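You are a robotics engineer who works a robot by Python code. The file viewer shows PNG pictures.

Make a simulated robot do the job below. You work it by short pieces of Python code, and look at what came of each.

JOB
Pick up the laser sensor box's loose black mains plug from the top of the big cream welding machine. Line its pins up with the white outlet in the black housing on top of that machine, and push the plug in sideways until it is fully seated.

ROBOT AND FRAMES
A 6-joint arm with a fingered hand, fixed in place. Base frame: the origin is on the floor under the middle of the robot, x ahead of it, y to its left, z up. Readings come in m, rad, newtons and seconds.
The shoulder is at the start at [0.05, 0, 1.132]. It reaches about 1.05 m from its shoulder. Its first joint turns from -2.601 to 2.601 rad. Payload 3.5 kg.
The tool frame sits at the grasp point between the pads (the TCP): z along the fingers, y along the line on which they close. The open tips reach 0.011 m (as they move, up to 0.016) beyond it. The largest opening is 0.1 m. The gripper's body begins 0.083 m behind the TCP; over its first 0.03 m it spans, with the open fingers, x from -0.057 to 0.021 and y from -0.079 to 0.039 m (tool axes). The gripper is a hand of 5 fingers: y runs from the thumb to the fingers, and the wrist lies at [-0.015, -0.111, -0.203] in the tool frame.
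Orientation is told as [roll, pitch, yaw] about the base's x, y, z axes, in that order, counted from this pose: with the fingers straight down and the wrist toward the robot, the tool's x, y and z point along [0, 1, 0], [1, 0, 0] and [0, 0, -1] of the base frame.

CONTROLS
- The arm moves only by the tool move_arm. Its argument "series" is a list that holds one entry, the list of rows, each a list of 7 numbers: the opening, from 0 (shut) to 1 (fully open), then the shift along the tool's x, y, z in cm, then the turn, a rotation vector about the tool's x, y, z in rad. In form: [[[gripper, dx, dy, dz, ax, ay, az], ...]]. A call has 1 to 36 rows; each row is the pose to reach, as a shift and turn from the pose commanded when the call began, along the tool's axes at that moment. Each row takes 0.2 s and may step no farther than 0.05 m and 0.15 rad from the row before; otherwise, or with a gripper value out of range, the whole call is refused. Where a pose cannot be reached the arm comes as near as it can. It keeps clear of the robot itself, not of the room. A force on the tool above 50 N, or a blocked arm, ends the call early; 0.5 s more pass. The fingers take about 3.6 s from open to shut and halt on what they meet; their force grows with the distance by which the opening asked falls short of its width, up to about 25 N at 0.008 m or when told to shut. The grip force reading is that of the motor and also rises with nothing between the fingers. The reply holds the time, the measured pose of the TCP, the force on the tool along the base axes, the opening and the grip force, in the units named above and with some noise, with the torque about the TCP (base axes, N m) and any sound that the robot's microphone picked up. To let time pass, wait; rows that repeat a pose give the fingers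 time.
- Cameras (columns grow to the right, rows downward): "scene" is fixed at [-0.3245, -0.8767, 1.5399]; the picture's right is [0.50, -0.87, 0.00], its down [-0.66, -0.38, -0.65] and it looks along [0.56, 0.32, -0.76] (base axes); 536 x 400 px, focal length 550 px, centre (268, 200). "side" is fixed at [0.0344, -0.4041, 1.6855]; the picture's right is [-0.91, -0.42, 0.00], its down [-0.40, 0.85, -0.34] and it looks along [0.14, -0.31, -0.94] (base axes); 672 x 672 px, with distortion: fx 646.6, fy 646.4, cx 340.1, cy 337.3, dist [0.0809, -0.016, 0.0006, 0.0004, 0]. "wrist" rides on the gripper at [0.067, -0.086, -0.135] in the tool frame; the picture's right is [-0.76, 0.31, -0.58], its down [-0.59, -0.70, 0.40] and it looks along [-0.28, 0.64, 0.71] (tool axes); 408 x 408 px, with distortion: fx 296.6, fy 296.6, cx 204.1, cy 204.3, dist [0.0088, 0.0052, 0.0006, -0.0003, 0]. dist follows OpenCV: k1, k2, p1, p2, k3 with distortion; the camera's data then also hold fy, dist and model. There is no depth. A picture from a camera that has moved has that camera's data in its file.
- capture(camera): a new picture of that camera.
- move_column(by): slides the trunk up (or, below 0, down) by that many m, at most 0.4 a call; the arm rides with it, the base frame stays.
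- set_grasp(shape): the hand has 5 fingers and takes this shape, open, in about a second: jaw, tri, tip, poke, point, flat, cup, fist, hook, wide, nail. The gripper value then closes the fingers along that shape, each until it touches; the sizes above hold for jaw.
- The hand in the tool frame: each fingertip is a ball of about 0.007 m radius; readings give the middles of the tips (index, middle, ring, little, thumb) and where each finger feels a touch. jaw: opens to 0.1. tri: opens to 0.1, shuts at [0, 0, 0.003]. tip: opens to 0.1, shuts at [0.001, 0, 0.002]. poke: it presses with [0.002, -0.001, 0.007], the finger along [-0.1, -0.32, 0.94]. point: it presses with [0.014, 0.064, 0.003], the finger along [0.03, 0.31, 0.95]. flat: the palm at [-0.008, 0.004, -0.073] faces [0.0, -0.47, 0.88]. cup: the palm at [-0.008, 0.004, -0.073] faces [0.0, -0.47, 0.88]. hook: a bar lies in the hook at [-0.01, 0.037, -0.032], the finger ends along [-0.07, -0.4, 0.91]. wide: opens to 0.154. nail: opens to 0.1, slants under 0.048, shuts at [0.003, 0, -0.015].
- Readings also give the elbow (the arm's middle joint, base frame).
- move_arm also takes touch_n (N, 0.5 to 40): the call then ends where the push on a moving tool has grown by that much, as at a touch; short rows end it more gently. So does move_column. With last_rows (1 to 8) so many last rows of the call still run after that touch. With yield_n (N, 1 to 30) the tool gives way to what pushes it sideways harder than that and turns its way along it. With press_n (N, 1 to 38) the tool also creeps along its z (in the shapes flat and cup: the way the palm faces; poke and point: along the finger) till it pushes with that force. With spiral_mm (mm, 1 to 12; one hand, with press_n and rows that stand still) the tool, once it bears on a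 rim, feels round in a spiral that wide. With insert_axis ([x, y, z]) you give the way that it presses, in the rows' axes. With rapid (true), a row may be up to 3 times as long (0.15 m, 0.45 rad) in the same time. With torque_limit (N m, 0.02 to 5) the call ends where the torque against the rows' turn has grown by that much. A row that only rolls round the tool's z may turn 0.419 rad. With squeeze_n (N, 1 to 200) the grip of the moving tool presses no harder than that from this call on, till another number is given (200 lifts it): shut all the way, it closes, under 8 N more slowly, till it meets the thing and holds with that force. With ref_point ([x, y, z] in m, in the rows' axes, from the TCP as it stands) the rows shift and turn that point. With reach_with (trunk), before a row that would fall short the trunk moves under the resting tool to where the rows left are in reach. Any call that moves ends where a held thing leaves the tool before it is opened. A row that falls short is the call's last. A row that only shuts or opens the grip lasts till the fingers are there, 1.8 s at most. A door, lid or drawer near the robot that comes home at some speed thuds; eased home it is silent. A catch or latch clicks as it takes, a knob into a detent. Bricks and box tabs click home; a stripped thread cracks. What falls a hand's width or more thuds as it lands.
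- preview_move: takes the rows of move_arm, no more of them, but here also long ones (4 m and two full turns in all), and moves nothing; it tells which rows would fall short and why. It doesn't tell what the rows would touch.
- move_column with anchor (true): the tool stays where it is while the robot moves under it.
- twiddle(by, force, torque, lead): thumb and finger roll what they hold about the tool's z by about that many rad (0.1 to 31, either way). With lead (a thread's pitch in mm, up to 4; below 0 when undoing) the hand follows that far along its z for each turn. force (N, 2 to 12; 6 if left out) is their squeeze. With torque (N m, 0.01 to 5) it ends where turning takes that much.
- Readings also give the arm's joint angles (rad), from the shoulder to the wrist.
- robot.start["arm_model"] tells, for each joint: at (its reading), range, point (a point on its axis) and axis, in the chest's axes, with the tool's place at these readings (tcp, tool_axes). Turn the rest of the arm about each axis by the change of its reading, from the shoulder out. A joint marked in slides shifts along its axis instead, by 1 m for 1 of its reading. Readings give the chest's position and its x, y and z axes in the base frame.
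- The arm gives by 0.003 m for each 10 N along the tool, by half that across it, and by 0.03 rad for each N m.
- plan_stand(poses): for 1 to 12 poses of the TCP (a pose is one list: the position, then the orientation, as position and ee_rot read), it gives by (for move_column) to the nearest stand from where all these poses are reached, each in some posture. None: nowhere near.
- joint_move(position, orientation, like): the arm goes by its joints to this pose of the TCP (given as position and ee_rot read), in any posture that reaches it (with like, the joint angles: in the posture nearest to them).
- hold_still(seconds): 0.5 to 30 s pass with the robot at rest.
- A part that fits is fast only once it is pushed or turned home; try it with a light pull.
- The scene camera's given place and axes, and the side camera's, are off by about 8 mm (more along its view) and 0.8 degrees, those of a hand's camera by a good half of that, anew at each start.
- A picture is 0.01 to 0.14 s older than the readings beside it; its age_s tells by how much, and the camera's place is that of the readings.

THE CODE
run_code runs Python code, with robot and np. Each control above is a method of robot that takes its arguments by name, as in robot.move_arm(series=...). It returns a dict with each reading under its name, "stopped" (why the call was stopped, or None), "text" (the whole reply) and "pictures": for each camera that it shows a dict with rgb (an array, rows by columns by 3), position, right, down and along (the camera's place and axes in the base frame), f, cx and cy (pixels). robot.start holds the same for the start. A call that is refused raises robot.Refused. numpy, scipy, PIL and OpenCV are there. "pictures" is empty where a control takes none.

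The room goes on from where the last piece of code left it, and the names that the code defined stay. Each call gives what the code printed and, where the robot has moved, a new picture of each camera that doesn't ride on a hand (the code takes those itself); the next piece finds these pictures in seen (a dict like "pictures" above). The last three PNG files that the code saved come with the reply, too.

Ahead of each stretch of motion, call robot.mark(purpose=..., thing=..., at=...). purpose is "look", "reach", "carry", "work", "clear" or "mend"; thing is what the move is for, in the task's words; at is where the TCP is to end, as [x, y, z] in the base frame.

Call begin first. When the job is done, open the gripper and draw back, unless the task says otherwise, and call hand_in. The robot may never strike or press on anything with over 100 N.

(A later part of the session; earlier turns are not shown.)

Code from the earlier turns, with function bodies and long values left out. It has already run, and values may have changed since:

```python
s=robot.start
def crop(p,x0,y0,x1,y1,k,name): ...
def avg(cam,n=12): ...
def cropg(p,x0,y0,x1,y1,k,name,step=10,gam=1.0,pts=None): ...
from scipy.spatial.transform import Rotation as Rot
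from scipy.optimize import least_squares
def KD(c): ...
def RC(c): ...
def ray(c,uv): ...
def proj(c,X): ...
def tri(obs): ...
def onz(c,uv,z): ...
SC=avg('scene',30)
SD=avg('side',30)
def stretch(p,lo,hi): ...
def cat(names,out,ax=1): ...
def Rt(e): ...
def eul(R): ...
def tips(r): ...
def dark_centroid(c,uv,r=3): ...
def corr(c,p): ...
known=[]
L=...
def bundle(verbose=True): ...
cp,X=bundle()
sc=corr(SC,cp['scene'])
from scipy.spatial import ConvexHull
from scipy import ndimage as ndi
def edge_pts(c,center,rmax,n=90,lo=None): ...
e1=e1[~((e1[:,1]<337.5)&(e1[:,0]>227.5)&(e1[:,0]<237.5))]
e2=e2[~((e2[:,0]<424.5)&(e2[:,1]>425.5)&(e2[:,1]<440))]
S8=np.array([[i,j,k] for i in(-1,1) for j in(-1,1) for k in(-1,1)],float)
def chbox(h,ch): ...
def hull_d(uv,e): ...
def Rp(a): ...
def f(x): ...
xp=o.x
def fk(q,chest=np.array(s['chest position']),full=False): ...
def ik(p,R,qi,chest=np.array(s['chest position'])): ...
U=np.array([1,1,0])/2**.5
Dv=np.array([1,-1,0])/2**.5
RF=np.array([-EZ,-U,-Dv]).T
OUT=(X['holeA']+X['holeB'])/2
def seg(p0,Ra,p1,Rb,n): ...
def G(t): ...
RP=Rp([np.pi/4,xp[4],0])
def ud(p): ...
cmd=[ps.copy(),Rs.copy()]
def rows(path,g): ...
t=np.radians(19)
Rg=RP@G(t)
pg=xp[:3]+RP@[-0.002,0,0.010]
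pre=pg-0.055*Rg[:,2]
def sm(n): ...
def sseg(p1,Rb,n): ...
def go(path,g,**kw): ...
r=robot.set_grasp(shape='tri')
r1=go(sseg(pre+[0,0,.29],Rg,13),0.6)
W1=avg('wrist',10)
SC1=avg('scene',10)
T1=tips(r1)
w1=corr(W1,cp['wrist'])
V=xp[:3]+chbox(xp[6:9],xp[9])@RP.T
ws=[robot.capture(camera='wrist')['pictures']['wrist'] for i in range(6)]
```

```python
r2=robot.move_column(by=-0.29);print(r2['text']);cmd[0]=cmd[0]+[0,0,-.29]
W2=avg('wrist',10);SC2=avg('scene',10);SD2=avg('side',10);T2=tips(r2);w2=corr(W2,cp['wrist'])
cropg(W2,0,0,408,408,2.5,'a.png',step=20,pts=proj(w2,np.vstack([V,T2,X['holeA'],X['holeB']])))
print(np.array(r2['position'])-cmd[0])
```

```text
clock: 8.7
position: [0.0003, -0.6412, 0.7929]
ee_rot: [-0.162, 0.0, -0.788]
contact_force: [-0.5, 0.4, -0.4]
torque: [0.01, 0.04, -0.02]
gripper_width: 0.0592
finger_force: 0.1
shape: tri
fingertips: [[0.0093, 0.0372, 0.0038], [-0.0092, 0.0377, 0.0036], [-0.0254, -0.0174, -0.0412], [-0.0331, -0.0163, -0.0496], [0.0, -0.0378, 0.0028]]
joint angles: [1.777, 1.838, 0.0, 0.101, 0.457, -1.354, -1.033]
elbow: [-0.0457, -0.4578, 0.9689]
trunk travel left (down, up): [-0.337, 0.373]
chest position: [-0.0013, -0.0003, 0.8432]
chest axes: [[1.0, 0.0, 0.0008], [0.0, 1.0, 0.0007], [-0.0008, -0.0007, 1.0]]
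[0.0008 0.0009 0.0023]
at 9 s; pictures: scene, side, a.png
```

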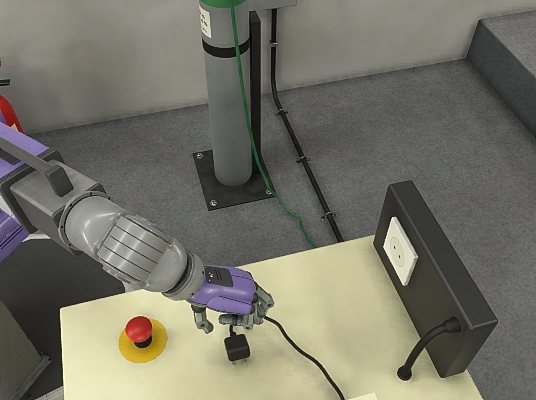

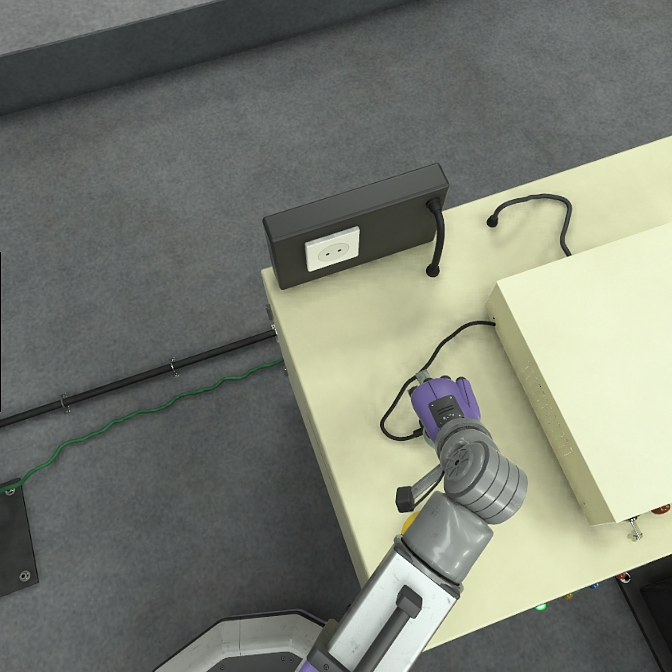

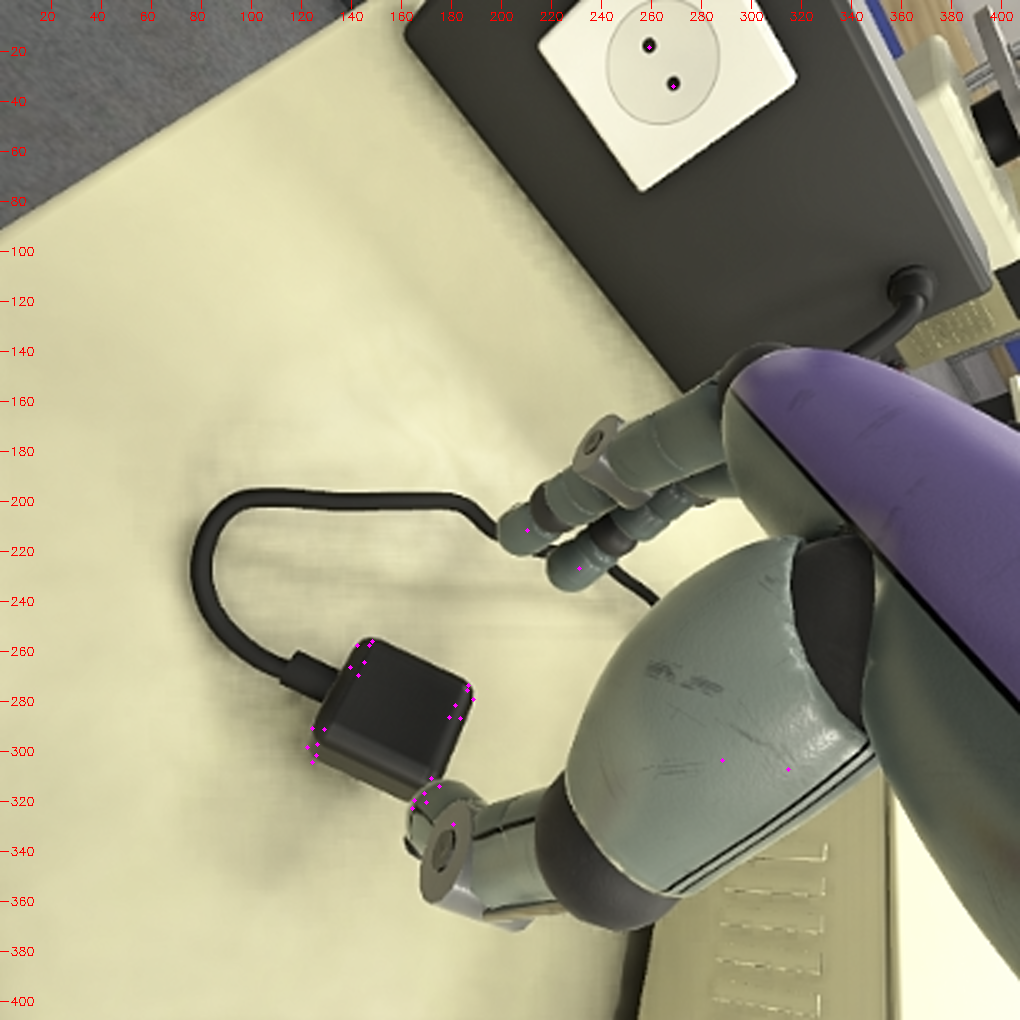

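```python
L['holeA']+=[('wrist',W1,dark_centroid(W1,(124,134),4),.4),('wrist',W2,dark_centroid(W2,(259,18),6),.5)]
L['holeB']+=[('wrist',W1,dark_centroid(W1,(132,142),4),.4),('wrist',W2,dark_centroid(W2,(269,33),6),.5)]
L['boxc']=[('scene',SC,(374.5,392.5),1),('side',SD,(496.5,280),.8),('wrist',W1,(184.6,265.5),.6)]
known+=[('wrist',W1,T1[0],(209,212),1.5),('wrist',W1,T1[1],(228.5,225.7),1.5),('scene',SC1,T1[1],(256.5,195.5),1.2),('scene',SC1,T1[4],(188.5,203.5),1.2)]
cp,X=bundle();sc=corr(SC,cp['scene']);sd_=corr(SD,cp['side']);w1=corr(W1,cp['wrist']);w2=corr(W2,cp['wrist'])
e3=edge_pts(W1,(33,308),28);e3=e3[~((e3[:,0]<23)&(e3[:,1]<306))]
e4=edge_pts(W2,(155,285),48,n=120);e4=e4[~((e4[:,0]<137)&(e4[:,1]<285))&~((e4[:,0]>162)&(e4[:,1]>308))]
def rbox(h,r,n=4):
    D=[[np.cos(a)*np.cos(b),np.sin(a)*np.cos(b),np.sin(b)] for a in np.linspace(0,np.pi/2,n) for b in np.linspace(0,np.pi/2,n)[:-1]]+[[0,0,1]]
    return np.vstack([S8*(np.array(h)-r+r*np.array(d)) for d in D])
views=[(sc,e1),(sd_,e2),(w1,e3),(w2,e4)]
def f(x):
    R=Rp(x[3:6]);V=x[:3]+rbox(x[6:9],x[9])@R.T
    return np.concatenate([(hull_d(proj(c,V)+x[10+2*i:12+2*i],e)-x[18])/.25 for i,(c,e) in enumerate(views)]+[x[10:18]/.4,[x[18]/.2]])
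o=least_squares(f,np.r_[xp[:10],np.zeros(9)],x_scale=[.001]*3+[.05]*3+[.001]*4+[1]*9,loss='soft_l1')
xq=o.x;print(xq,np.degrees(xq[3:6]),o.cost,len(o.fun));print(np.sqrt(np.diag(np.linalg.inv(o.jac.T@o.jac))))
RQ=Rp(xq[3:6]);V=xq[:3]+rbox(xq[6:9],xq[9])@RQ.T
def hullpts(c,V):
    u=proj(c,V);h=u[ConvexHull(u).vertices];return np.vstack([np.linspace(h[i-1],h[i],max(2,int(np.linalg.norm(h[i]-h[i-1])/2))) for i in range(len(h))])
cropg(W2,100,240,205,335,9,'a.png',gam=.6,pts=hullpts(w2,V))
for z in (.701,.703,.705):
  for uv in [(233.5,366),(244.6,363.2)]:
    Q=onz(sc,uv,z);print(Q,(Q-xq[:3])@RQ)
cropg(stretch(SC2,90,220),212,325,266,380,16,'b.png',step=5)
```

```text
chi2 22.839814481952377 59
scene [-0.002   0.0011 -0.0008  0.0027  0.0142  0.0031]
side [ 0.0063 -0.0017  0.0068 -0.004  -0.0039 -0.0016]
wrist [ 0.0001 -0.0028  0.0001 -0.0042 -0.006  -0.0033]
holeA [ 0.2415 -0.8058  0.8004] [0.0008 0.0009 0.001 ]
holeB [ 0.2281 -0.8193  0.8002] [0.0008 0.0009 0.0011]
button [-0.0631 -0.5014  0.7399] [0.0013 0.0013 0.0025]
yellow [-0.063  -0.5012  0.7014] [0.0014 0.0013 0.0026]
corner [-0.0849 -0.341   0.6994] [0.0017 0.0018 0.003 ]
bolt1 [ 0.7103 -0.0861  0.0121] [0.0038 0.0035 0.0043]
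bolt2 [ 0.859  -0.2345  0.0117] [0.0042 0.0034 0.0044]
cl1 [ 1.2818 -0.0596  0.0028] [0.0061 0.0045 0.003 ]
cl2 [ 1.0743 -0.268   0.0029] [0.0052 0.0039 0.003 ]
cl3 [ 0.8651 -0.4764  0.004 ] [0.0038 0.0031 0.0029]
boxc [-0.0038 -0.8695  0.8049] [0.0011 0.0016 0.0022]
[-0.0078 -0.6512  0.7278  0.7756  0.5067 -0.0017  0.0198  0.0176  0.0123  0.0056 -0.7377  0.1825  0.0988  0.476   0.1961 -0.3616 -0.2934 -0.1042 -0.1875] [44.4367 29.034  -0.0963] 435.02252115984436 343
[0.0003 0.0005 0.0008 0.0033 0.0081 0.0101 0.0001 0.0001 0.0002 0.0002 0.2933 0.3631 0.1881 0.235  0.2775 0.2104 0.4745 0.3563 0.0903]
[-0.0285 -0.6554  0.701 ] [-0.0025  0.0116 -0.032 ]
[-0.0158 -0.6685  0.701 ] [-0.0026 -0.0066 -0.0321]
[-0.0292 -0.656   0.703 ] [-0.0043  0.0117 -0.0307]
[-0.0166 -0.669   0.703 ] [-0.0043 -0.0064 -0.0307]
[-0.0299 -0.6565  0.705 ] [-0.006   0.0118 -0.0294]
[-0.0173 -0.6695  0.705 ] [-0.0061 -0.0063 -0.0294]
at 9 s; pictures: a.png, b.png
```

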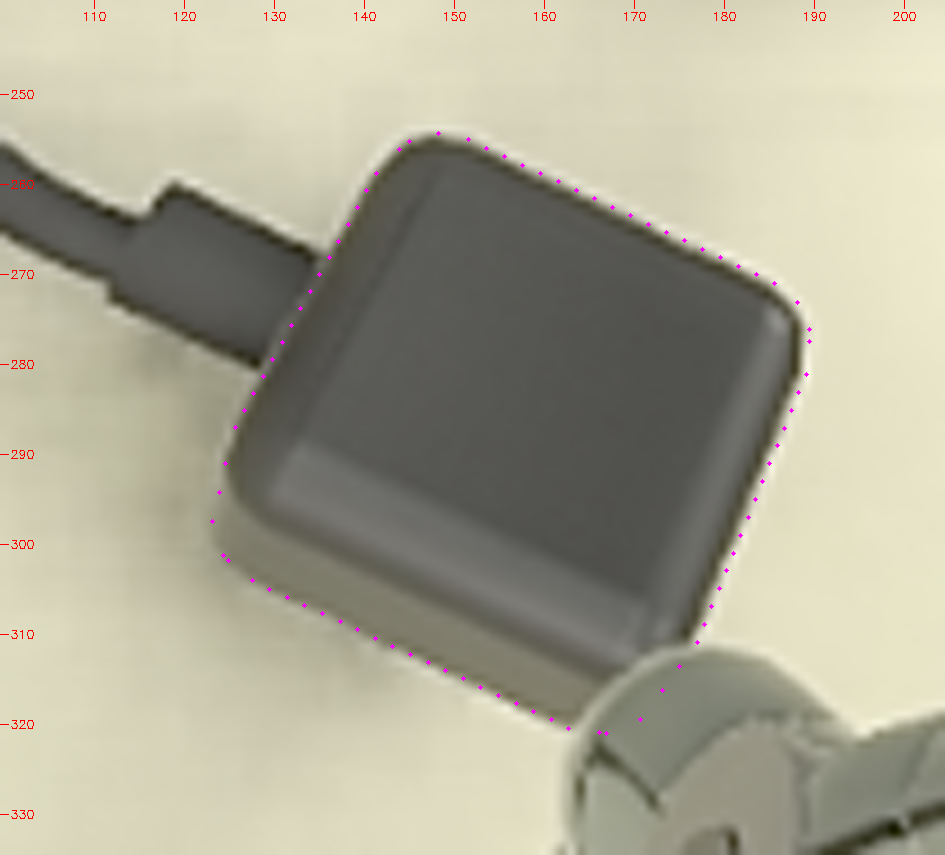

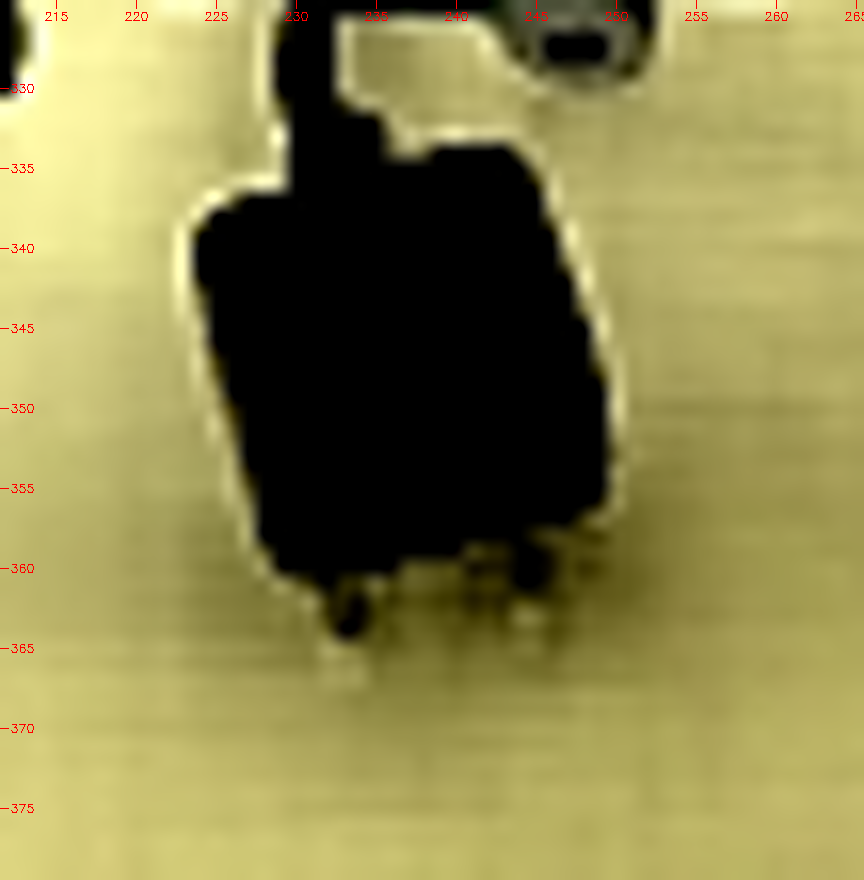

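```python
PC=np.array([-0.0081,-0.6510,0.7276]);RP=Rp([np.radians(44.6),np.radians(28.7),0]);Rg=RP@G(t)
pg=PC+RP@[-0.0015,0,0.002]-0.003*Rg[:,2];print(pg)
cmd[:]=[np.array(r2['position']),Rt(r2['ee_rot'])]
robot.mark(purpose='reach',thing='black mains plug',at=[float(v) for v in pg])
r3=go(sseg(pg,Rg,7),0.48)
W3=avg('wrist',6);SC3=avg('scene',6);w3=corr(W3,cp['wrist']);T3=tips(r3)
print((T3-PC)@RP)
cropg(W3,130,180,310,360,5,'t1.png',gam=.6,pts=hullpts(w3,V));cropg(SC3,195,295,285,385,8,'t2.png',gam=.8,pts=proj(sc,T3));cat(['t1.png','t2.png'],'a.png')
```

```text
[-0.008  -0.6509  0.733 ]
clock: 10.4
position: [-0.0102, -0.6513, 0.732]
ee_rot: [-0.171, 0.002, -0.787]
contact_force: [-0.4, -0.4, -0.2]
torque: [0.03, 0.02, 0.03]
gripper_width: 0.0485
finger_force: 0.2
shape: tri
fingertips: [[0.0091, 0.0319, 0.0038], [-0.009, 0.0309, 0.0029], [-0.0254, -0.0174, -0.0412], [-0.0331, -0.0163, -0.0496], [0.0002, -0.0319, 0.0033]]
joint angles: [1.787, 1.731, 0.0, 0.099, 0.471, -1.26, -1.096]
elbow: [-0.0539, -0.4638, 0.9208]
joints allow a turn about the tool's z of: [2.967, -1.396]
trunk travel left (down, up): [-0.337, 0.373]
chest position: [-0.0013, -0.0003, 0.8433]
chest axes: [[1.0, 0.0, 0.0009], [0.0, 1.0, 0.0008], [-0.0009, -0.0008, 1.0]]
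stopped None err [-0.0022 -0.0004 -0.001 ] [0.0002 0.0026 0.0054]
[[ 0.0064 -0.0306  0.0024]
 [-0.011  -0.0297 -0.0026]
 [-0.0411  0.0185  0.0338]
 [-0.0511  0.0173  0.0392]
 [-0.0025  0.0332 -0.    ]]
at 10 s; pictures: scene, side, a.png
```

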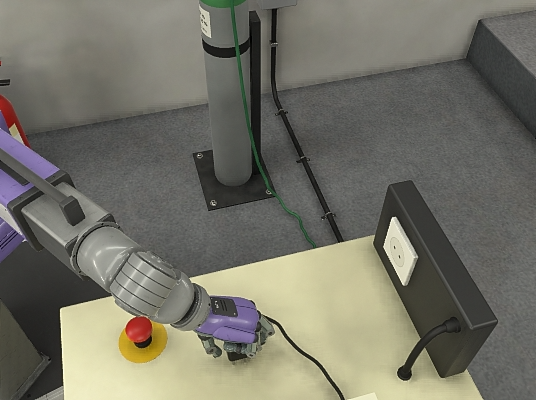

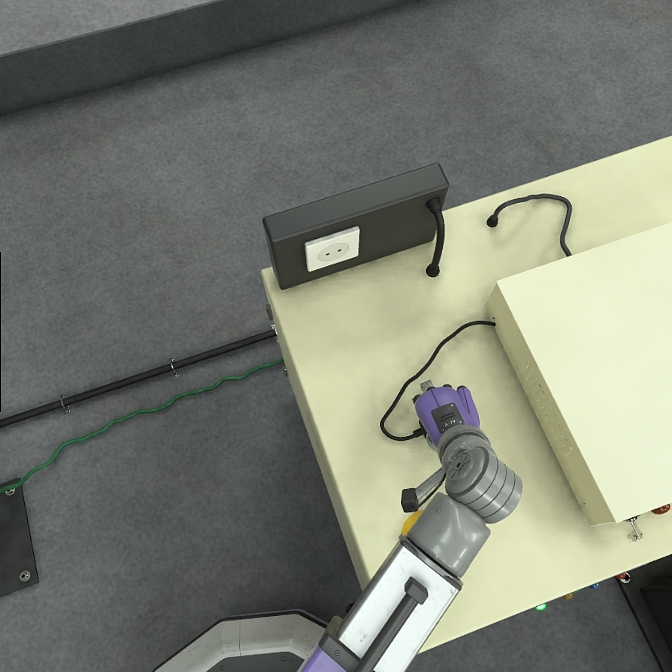

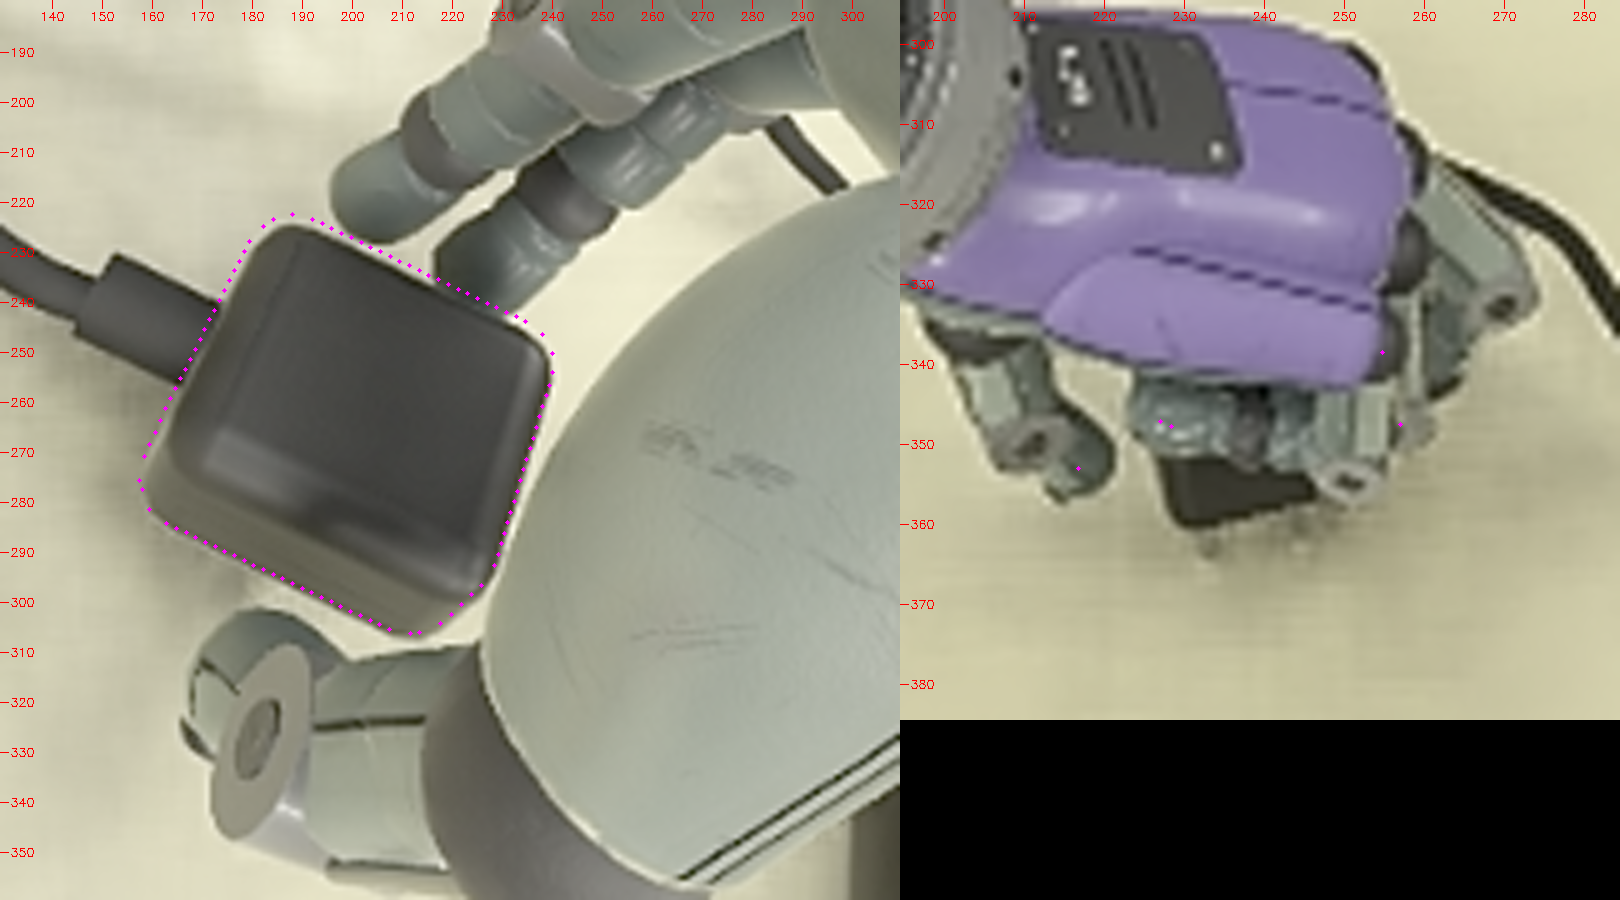

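```python
def shift(d,n,rv=np.zeros(3)): return sseg(cmd[0]+d,Rot.from_rotvec(rv).as_matrix()@cmd[1],n)
p=shift(np.array([0.0018,0.0001,0.0009]),1)
r4=go(p*4,[0.44,0.0,0.0,0.0])
W4=avg('wrist',6);SC4=avg('scene',6);w4=corr(W4,cp['wrist']);T4=tips(r4)
print((T4-PC)@RP)
cropg(W4,130,180,310,360,5,'t1.png',gam=.6,pts=hullpts(w4,V));cropg(SC4,195,295,285,385,8,'t2.png',gam=.8,pts=proj(sc,T4));cat(['t1.png','t2.png'],'a.png')
```

```text
clock: 12.7
position: [-0.0075, -0.6507, 0.7327]
ee_rot: [-0.171, 0.002, -0.787]
contact_force: [-0.3, -0.4, 0.5]
mean force: [-0.27, -0.23, 0.24]
torque: [0.01, 0.0, 0.0]
gripper_width: 0.0261
finger_force: 25.0
shape: tri
fingertips: [[0.0087, 0.0194, 0.0037], [-0.0087, 0.0212, 0.003], [-0.0222, -0.0197, -0.0509], [-0.0311, -0.0181, -0.0601], [0.0002, -0.0242, 0.0027]]
touch: [[0.0093, 0.0159, 0.0036], [-0.0089, 0.0155, 0.0027], -, -, [-0.0004, -0.0202, 0.003]]
joint angles: [1.784, 1.733, 0.0, 0.098, 0.469, -1.26, -1.091]
elbow: [-0.0516, -0.4623, 0.9231]
joints allow a turn about the tool's z of: [2.967, -1.396]
trunk travel left (down, up): [-0.337, 0.373]
chest position: [-0.0013, -0.0003, 0.8433]
chest axes: [[1.0, 0.0, 0.0009], [0.0, 1.0, 0.0008], [-0.0009, -0.0008, 1.0]]
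stopped None err [-0.0013  0.0001 -0.0012] [0.0002 0.0026 0.0054]
[[ 0.0076 -0.0196  0.0041]
 [-0.009  -0.0215 -0.0009]
 [-0.0395  0.0193  0.0457]
 [-0.0509  0.0177  0.0515]
 [-0.001   0.024   0.0023]]
at 13 s; pictures: scene, side, a.png
```

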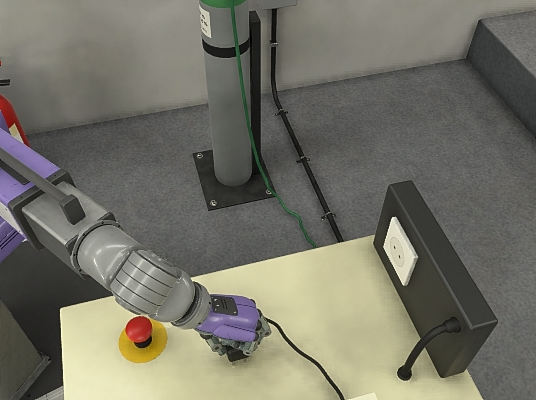

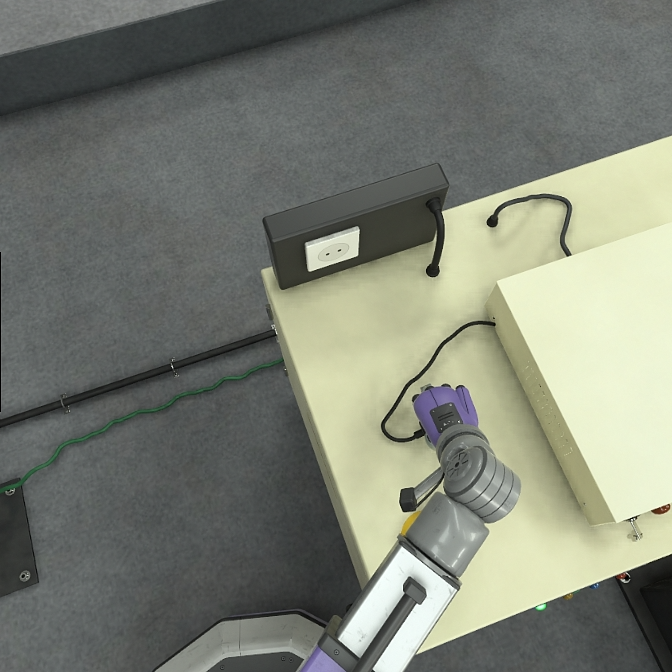

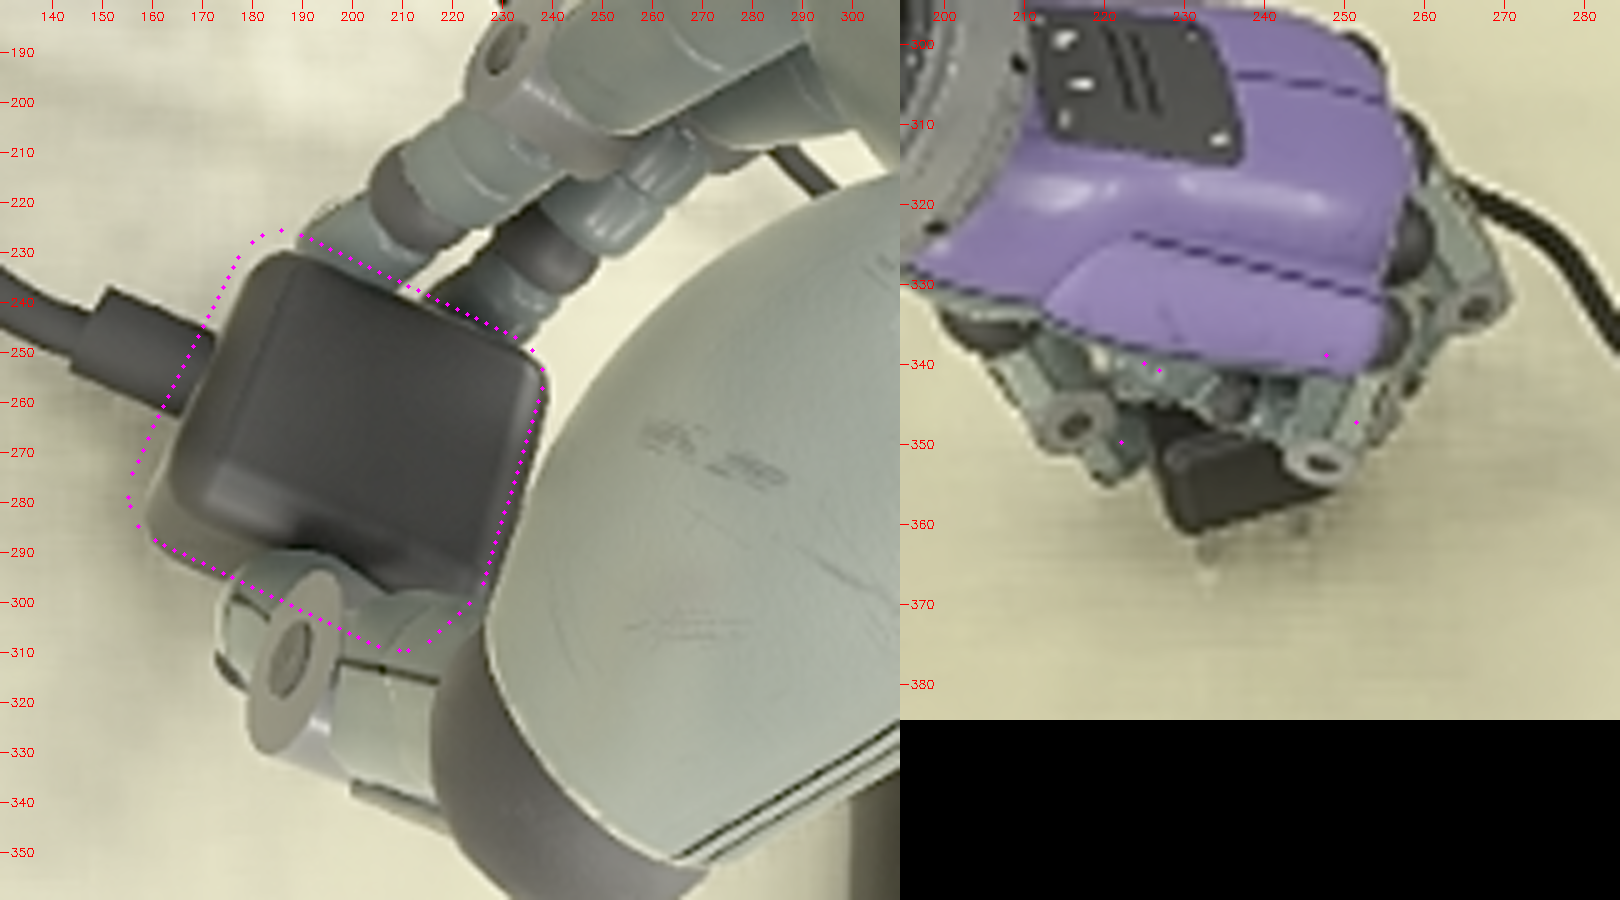

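```python
OUT=(X['holeA']+X['holeB'])/2;Rf=RF@G(t)
pf=OUT-0.056*Dv+0.002*U
p0,Ra=cmd;rv=Rot.from_matrix(Rf@Ra.T).as_rotvec();n=24
ss=lambda k:(lambda k:3*k*k-2*k**3)(np.clip(k,0,1))
path=[]
for i in range(1,n+1):
    k=i/n;a=ss((k-.14)/.86);b=ss((k-.12)/.78)
    p=p0+(pf-p0)*a;p[2]=p0[2]+(0.815-p0[2])*ss(k/.42)+(pf[2]-0.815)*ss((k-.5)/.5)
    path.append((p,Rot.from_rotvec(rv*b).as_matrix()@Ra))
q=np.array(r4['joint angles']);ch=np.array(r4['chest position'])
for p,R in path[1::2]:
    q=ik(p,R,q,ch);print(ud(p),q[[3,4,5,6]],'wrist',ud(fk(q,ch,True)[2][5]),'cam',ud(p+R@[.067,-.086,-.135]))
pv=robot.preview_move(series=rows(path,0.0));print(pv['text'])
if 'would fall short' not in pv['text']:
    robot.mark(purpose='carry',thing='black mains plug',at=[float(v) for v in pf])
    r5=go(path,0.0)
    W5=avg('wrist',10);SC5=avg('scene',16);SD5=avg('side',16);w5=corr(W5,cp['wrist']);T5=tips(r5)
    cropg(W5,0,0,408,408,2.5,'a.png',step=20,gam=.7,pts=proj(w5,[X['holeA'],X['holeB']]))
    cropg(SC5,335,215,425,305,8,'t1.png',gam=.7);cropg(SD5,295,230,385,320,8,'t2.png',gam=.7);cat(['t1.png','t2.png'],'b.png')
```

```text
[-0.4646  0.4558  0.7422] [ 0.1003  0.4659 -1.2671 -1.0769] wrist [-0.4444  0.3447  0.9448] cam [-0.3752  0.3704  0.864 ]
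[-0.4644  0.4564  0.7621] [ 0.1029  0.4729 -1.292  -1.0819] wrist [-0.4441  0.3433  0.9636] cam [-0.3752  0.3687  0.8824]
[-0.462   0.4661  0.7859] [ 0.1032  0.5361 -1.2944 -1.1829] wrist [-0.4418  0.3406  0.98  ] cam [-0.3752  0.3643  0.8965]
[-0.4571  0.4853  0.8061] [ 0.1035  0.653  -1.2791 -1.3741] wrist [-0.4408  0.34    0.9861] cam [-0.3784  0.3614  0.8987]
[-0.4504  0.5116  0.815 ] [ 0.1067  0.8126 -1.266  -1.6436] wrist [-0.4452  0.3442  0.9754] cam [-0.3893  0.3644  0.8835]
[-0.4426  0.5425  0.815 ] [ 0.1185  0.9861 -1.2856 -1.9586] wrist [-0.457   0.3565  0.9528] cam [-0.4089  0.3775  0.8568]
[-0.4342  0.5755  0.8139] [ 0.1417  1.1333 -1.3502 -2.2648] wrist [-0.4748  0.3789  0.93  ] cam [-0.4347  0.4028  0.8311]
[-0.4259  0.6081  0.8112] [ 0.1725  1.232  -1.4376 -2.5276] wrist [-0.4942  0.4097  0.9099] cam [-0.4609  0.4382  0.8097]
[-0.4184  0.6378  0.8076] [ 0.2041  1.284  -1.5183 -2.727 ] wrist [-0.5103  0.4436  0.8949] cam [-0.4818  0.4768  0.7947]
[-0.4122  0.6621  0.8041] [ 0.2287  1.3041 -1.5672 -2.8498] wrist [-0.5194  0.4733  0.8856] cam [-0.4935  0.5099  0.7858]
[-0.408   0.6786  0.8014] [ 0.2399  1.3072 -1.5679 -2.882 ] wrist [-0.5193  0.4915  0.8816] cam [-0.494   0.5291  0.782 ]
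[-0.4065  0.6846  0.8003] [ 0.2425  1.3068 -1.56   -2.8816] wrist [-0.5178  0.4976  0.8805] cam [-0.4925  0.5351  0.7809]
every row is in reach
fingertips at the last pose, as now bent (base frame): [[0.21, -0.758, 0.789], [0.214, -0.76, 0.807], [0.153, -0.756, 0.838], [0.15, -0.751, 0.848], [0.181, -0.79, 0.798]]
clock: 17.8
position: [0.1951, -0.7698, 0.7989]
ee_rot: [-1.235, 0.0, 0.784]
contact_force: [-1.6, -0.7, -2.2]
torque: [0.02, 0.14, -0.04]
gripper_width: 0.0245
finger_force: 25.0
shape: tri
fingertips: [[0.0087, 0.0194, 0.0037], [-0.0092, 0.0208, 0.0045], [-0.0228, -0.0205, -0.0542], [-0.0313, -0.0171, -0.0622], [-0.0012, -0.0241, 0.0036]]
touch: [[0.0084, 0.0158, 0.0039], [-0.0089, 0.0168, 0.0039], -, -, [-0.0008, -0.0197, 0.0025]]
joint angles: [1.66, 1.623, 0.0, 0.241, 1.302, -1.564, -2.88]
elbow: [-0.006, -0.6175, 0.8756]
joints allow a turn about the tool's z of: [2.618, -0.175]
trunk travel left (down, up): [-0.337, 0.373]
chest position: [-0.0013, -0.0007, 0.8433]
chest axes: [[1.0, 0.0, 0.0008], [0.0, 1.0, 0.0012], [-0.0008, -0.0012, 1.0]]
stopped None err [-0.0015  0.0017 -0.0014] [ 0.003   0.003  -0.0014]
at 18 s; pictures: scene, side, a.png, b.png
```

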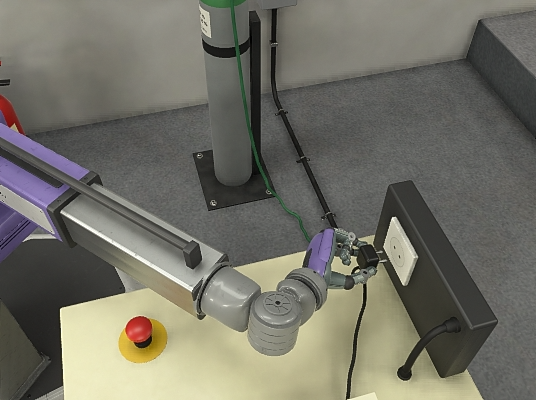

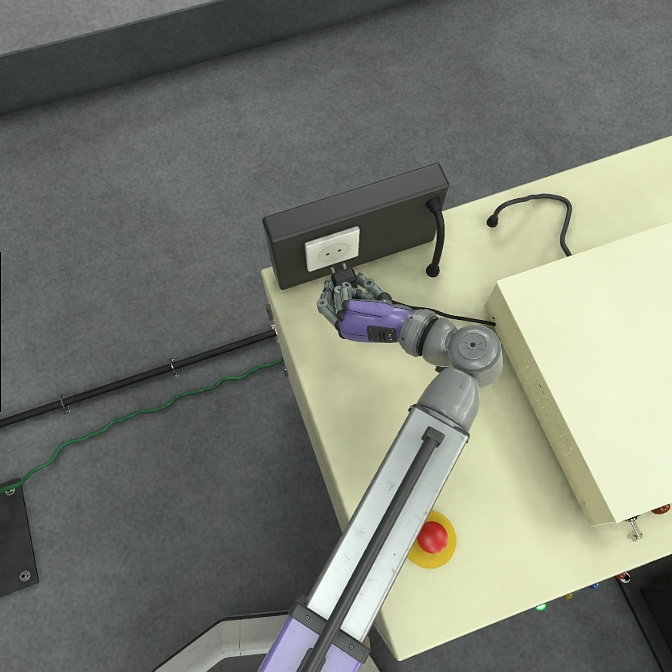

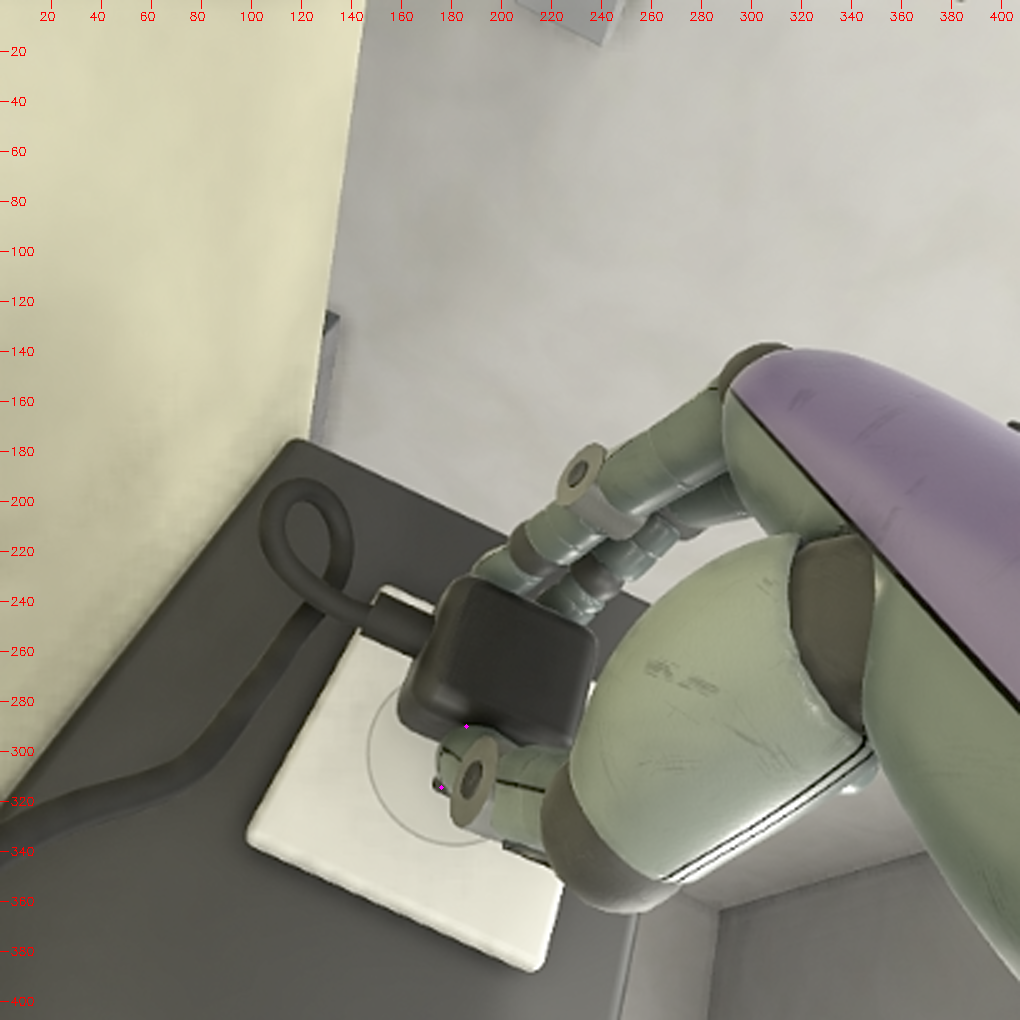

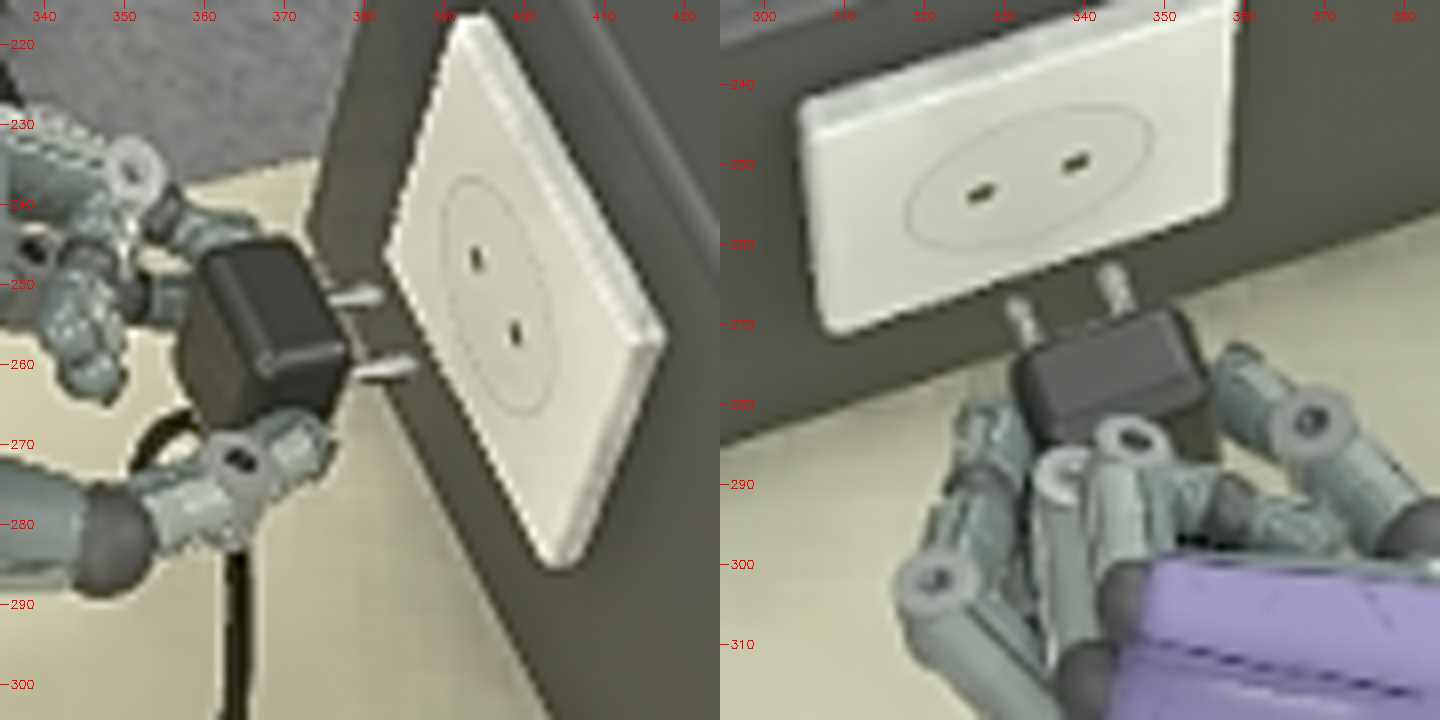

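```python
cropg(SC5,352,236,404,276,16,'t1.png',gam=.7,step=5);cropg(SD5,318,244,364,288,16,'t2.png',gam=.7,step=5);cat(['t1.png','t2.png'],'a.png')
cropg(W4,140,215,250,325,7,'t1.png',gam=.6);cropg(W5,140,215,250,325,7,'t2.png',gam=.6);cat(['t1.png','t2.png'],'b.png')
for a,b,h in [((381.6,251.0),(331.5,267.7),'holeA'),((386.0,260.1),(343.4,263.6),'holeB')]:
    Q,e=tri([(sc,a),(sd_,b)]);print(ud(Q),e,ud(X[h]),ud(X[h]-Q))
```

```text
[-0.398   0.7191  0.7956] [0.0004, 0.0004] [-0.399   0.7405  0.8004] [-0.001   0.0215  0.0048]
[-0.4171  0.7187  0.7964] [0.0001, 0.0001] [-0.418   0.7406  0.8002] [-0.0009  0.0219  0.0038]
at 18 s; pictures: a.png, b.png
```

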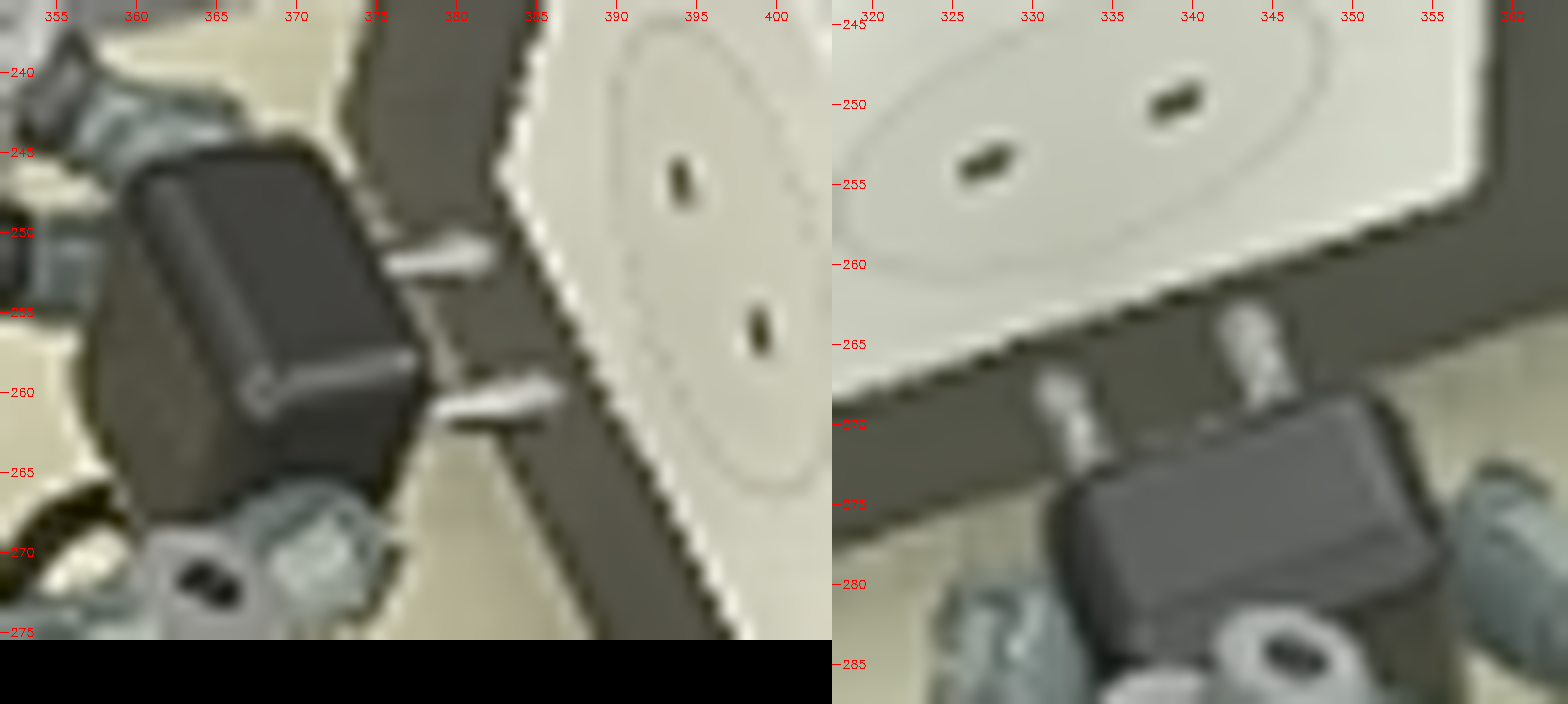

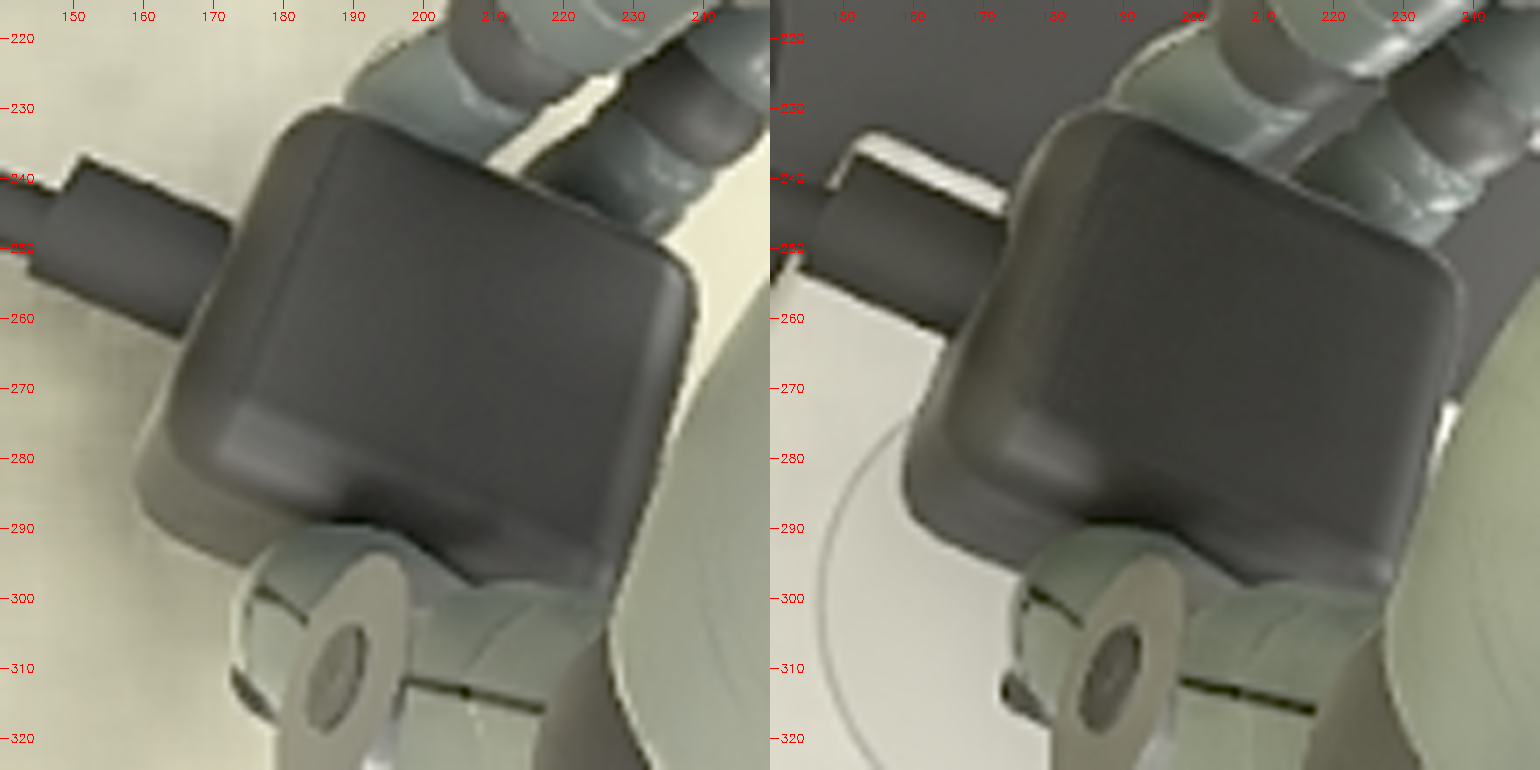

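```python
def shape(h,rb,rf,n=5):
    out=[]
    for a in np.linspace(0,np.pi/2,n):
        for b in np.linspace(0,np.pi/2,n):
            for sz,r in((1,rb),(-1,rf)):
                rr=rb-r+r*np.cos(b)
                for sx in(-1,1):
                    for sy in(-1,1): out.append([sx*(h[0]-rb+rr*np.cos(a)),sy*(h[1]-rb+rr*np.sin(a)),sz*(h[2]-r+r*np.sin(b))])
    return np.array(out)
def snap(c,V,R=3.0,thr=12,sp=1.5,mask=None):
    g=ndi.gaussian_filter(np.asarray(c['rgb']).astype(float).mean(2),0.4);u=proj(c,V);h=u[ConvexHull(u).vertices];h=np.vstack([h,h[:1]])
    sl=np.r_[0,np.cumsum(np.linalg.norm(np.diff(h,axis=0),axis=1))];out=[]
    at=lambda a:np.array([np.interp(a%sl[-1],sl,h[:,k]) for k in(0,1)])
    for a in np.arange(0,sl[-1],sp):
        p=at(a);tn=at(a+1)-at(a-1);nn=np.array([tn[1],-tn[0]]);nn/=np.linalg.norm(nn)
        if nn@(p-h.mean(0))<0: nn=-nn
        if mask and not mask(*p): continue
        ts=np.arange(-R,R,.05);v=ndi.map_coordinates(g,[p[1]+ts*nn[1],p[0]+ts*nn[0]],order=3);dv=np.gradient(v,.05);i=dv.argmax()
        if dv[i]>thr and 2<i<len(ts)-3: out.append(p+ts[i]*nn)
    return np.array(out)
V0=PC+shape([.0195,.0173,.012],.005,.003)@RP.T
vs=[(sc,snap(sc,V0,2,sp=1,mask=lambda x,y:not(y<338 and 227<x<238))),(sd_,snap(sd_,V0,1.5,sp=1,mask=lambda x,y:not(x<425 and 425<y<440))),
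(w1,snap(w1,V0,2,sp=1,mask=lambda x,y:not(x<24 and y<307))),(w2,snap(w2,V0,2.5,mask=lambda x,y:not(x<138 and y<284) and not(x>161 and y>307))),
(w3,snap(w3,V0,3.5,mask=lambda x,y:not(x<176 and 236<y<260) and not(x>226 and y>275)))]
def f(x):
    R=Rp(x[3:6]);V=x[:3]+shape(x[6:9],x[9],x[10])@R.T
    return np.concatenate([(hull_d(proj(c,V)+x[12+2*i:14+2*i],e)-x[11])/.25 for i,(c,e) in enumerate(vs)]+[x[12:]/.5,[x[11]/.2]])
o=least_squares(f,np.r_[PC,.778,.5,0,.0195,.0173,.012,.005,.003,np.zeros(11)],x_scale=[.001]*3+[.05]*3+[.001]*5+[1]*11,loss='cauchy')
xs=o.x;print(xs,np.degrees(xs[3:6]),o.cost,len(o.fun));print(np.sqrt(np.diag(np.linalg.inv(o.jac.T@o.jac))))
SH=shape(xs[6:9],xs[9],xs[10]);V0=xs[:3]+SH@Rp(xs[3:6]).T
e4=snap(w4,V0+RP@[-.001,.0018,0],4,mask=lambda x,y:not(x<177 and 241<y<267) and not(y>266 and x>174))
def f(x): return np.r_[(hull_d(proj(w4,x[:3]+SH@Rp(x[3:6]).T),e4)-xs[11])/.25,(x[:3]-xs[:3])/.003]
o=least_squares(f,xs[:6],x_scale=[.001]*3+[.05]*3,loss='cauchy');x4=o.x;print(x4,np.degrees(x4[3:]),o.cost,len(o.fun),np.sqrt(np.diag(np.linalg.inv(o.jac.T@o.jac))))
cropg(W3,140,215,250,325,7,'t1.png',gam=.6,pts=hullpts(w3,V0)+xs[20:22]);cropg(W4,140,215,250,325,7,'t2.png',gam=.6,pts=hullpts(w4,x4[:3]+SH@Rp(x4[3:6]).T));cat(['t1.png','t2.png'],'b.png')
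def carry(ca,cb,p,R):
    M=RC(cb)@RC(ca).T;return cb['position']+M@(p-ca['position']),M@R
p5,R5=carry(w4,w5,x4[:3],Rp(x4[3:6]));print(ud(p5),'rot err (u,d,z) deg',np.degrees(ud(Rot.from_matrix(R5@RF.T).as_rotvec())))
def pinpts(p,R,x=0): return p+np.array([[x,y,-xs[8]-l] for y in(-.0095,.0095) for l in (0,.006,.012,0.018)])@R.T
print(ud(pinpts(p5,R5)))
def show(p,R,A,B,x=0):
    cropg(A,352,232,408,276,14,'t1.png',gam=.7,step=5,pts=np.vstack([hullpts(sc,p+SH@R.T),proj(sc,pinpts(p,R,x))]));cropg(B,316,244,364,288,14,'t2.png',gam=.7,step=5,pts=np.vstack([hullpts(sd_,p+SH@R.T),proj(sd_,pinpts(p,R,x))]));cat(['t1.png','t2.png'],'a.png')
show(p5,R5,SC5,SD5)
```

```text
[-0.0083 -0.6509  0.7286  0.7816  0.4853  0.0148  0.0196  0.0177  0.0111  0.0058  0.0041 -0.0302 -0.4545 -0.0432 -0.2493  0.3269  0.0339 -0.6423 -0.7073
 -1.2804  0.0821  0.039 ] [44.7811 27.8033  0.8468] 89.31692321431852 507
[0.0003 0.0005 0.0007 0.0031 0.0061 0.0094 0.0001 0.0001 0.0004 0.0001 0.001  0.0883 0.3182 0.3272 0.1959 0.2724 0.3143 0.2322 0.3668 0.3943 0.4805 0.4705]
[-0.0095 -0.6528  0.7282  0.8223  0.5147  0.0189] [47.1127 29.4892  1.0823] 19.275503649294773 81 [0.0001 0.0002 0.0003 0.0131 0.0222 0.0418]
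[-0.4066  0.6882  0.7984] rot err (u,d,z) deg [-0.6049 -1.8272  0.1361]
[[-0.397   0.6993  0.7982]
 [-0.397   0.7053  0.7982]
 [-0.397   0.7113  0.7983]
 [-0.397   0.7173  0.7984]
 [-0.416   0.6993  0.7988]
 [-0.416   0.7053  0.7988]
 [-0.416   0.7113  0.7989]
 [-0.416   0.7173  0.799 ]]
at 18 s; pictures: b.png, a.png
```

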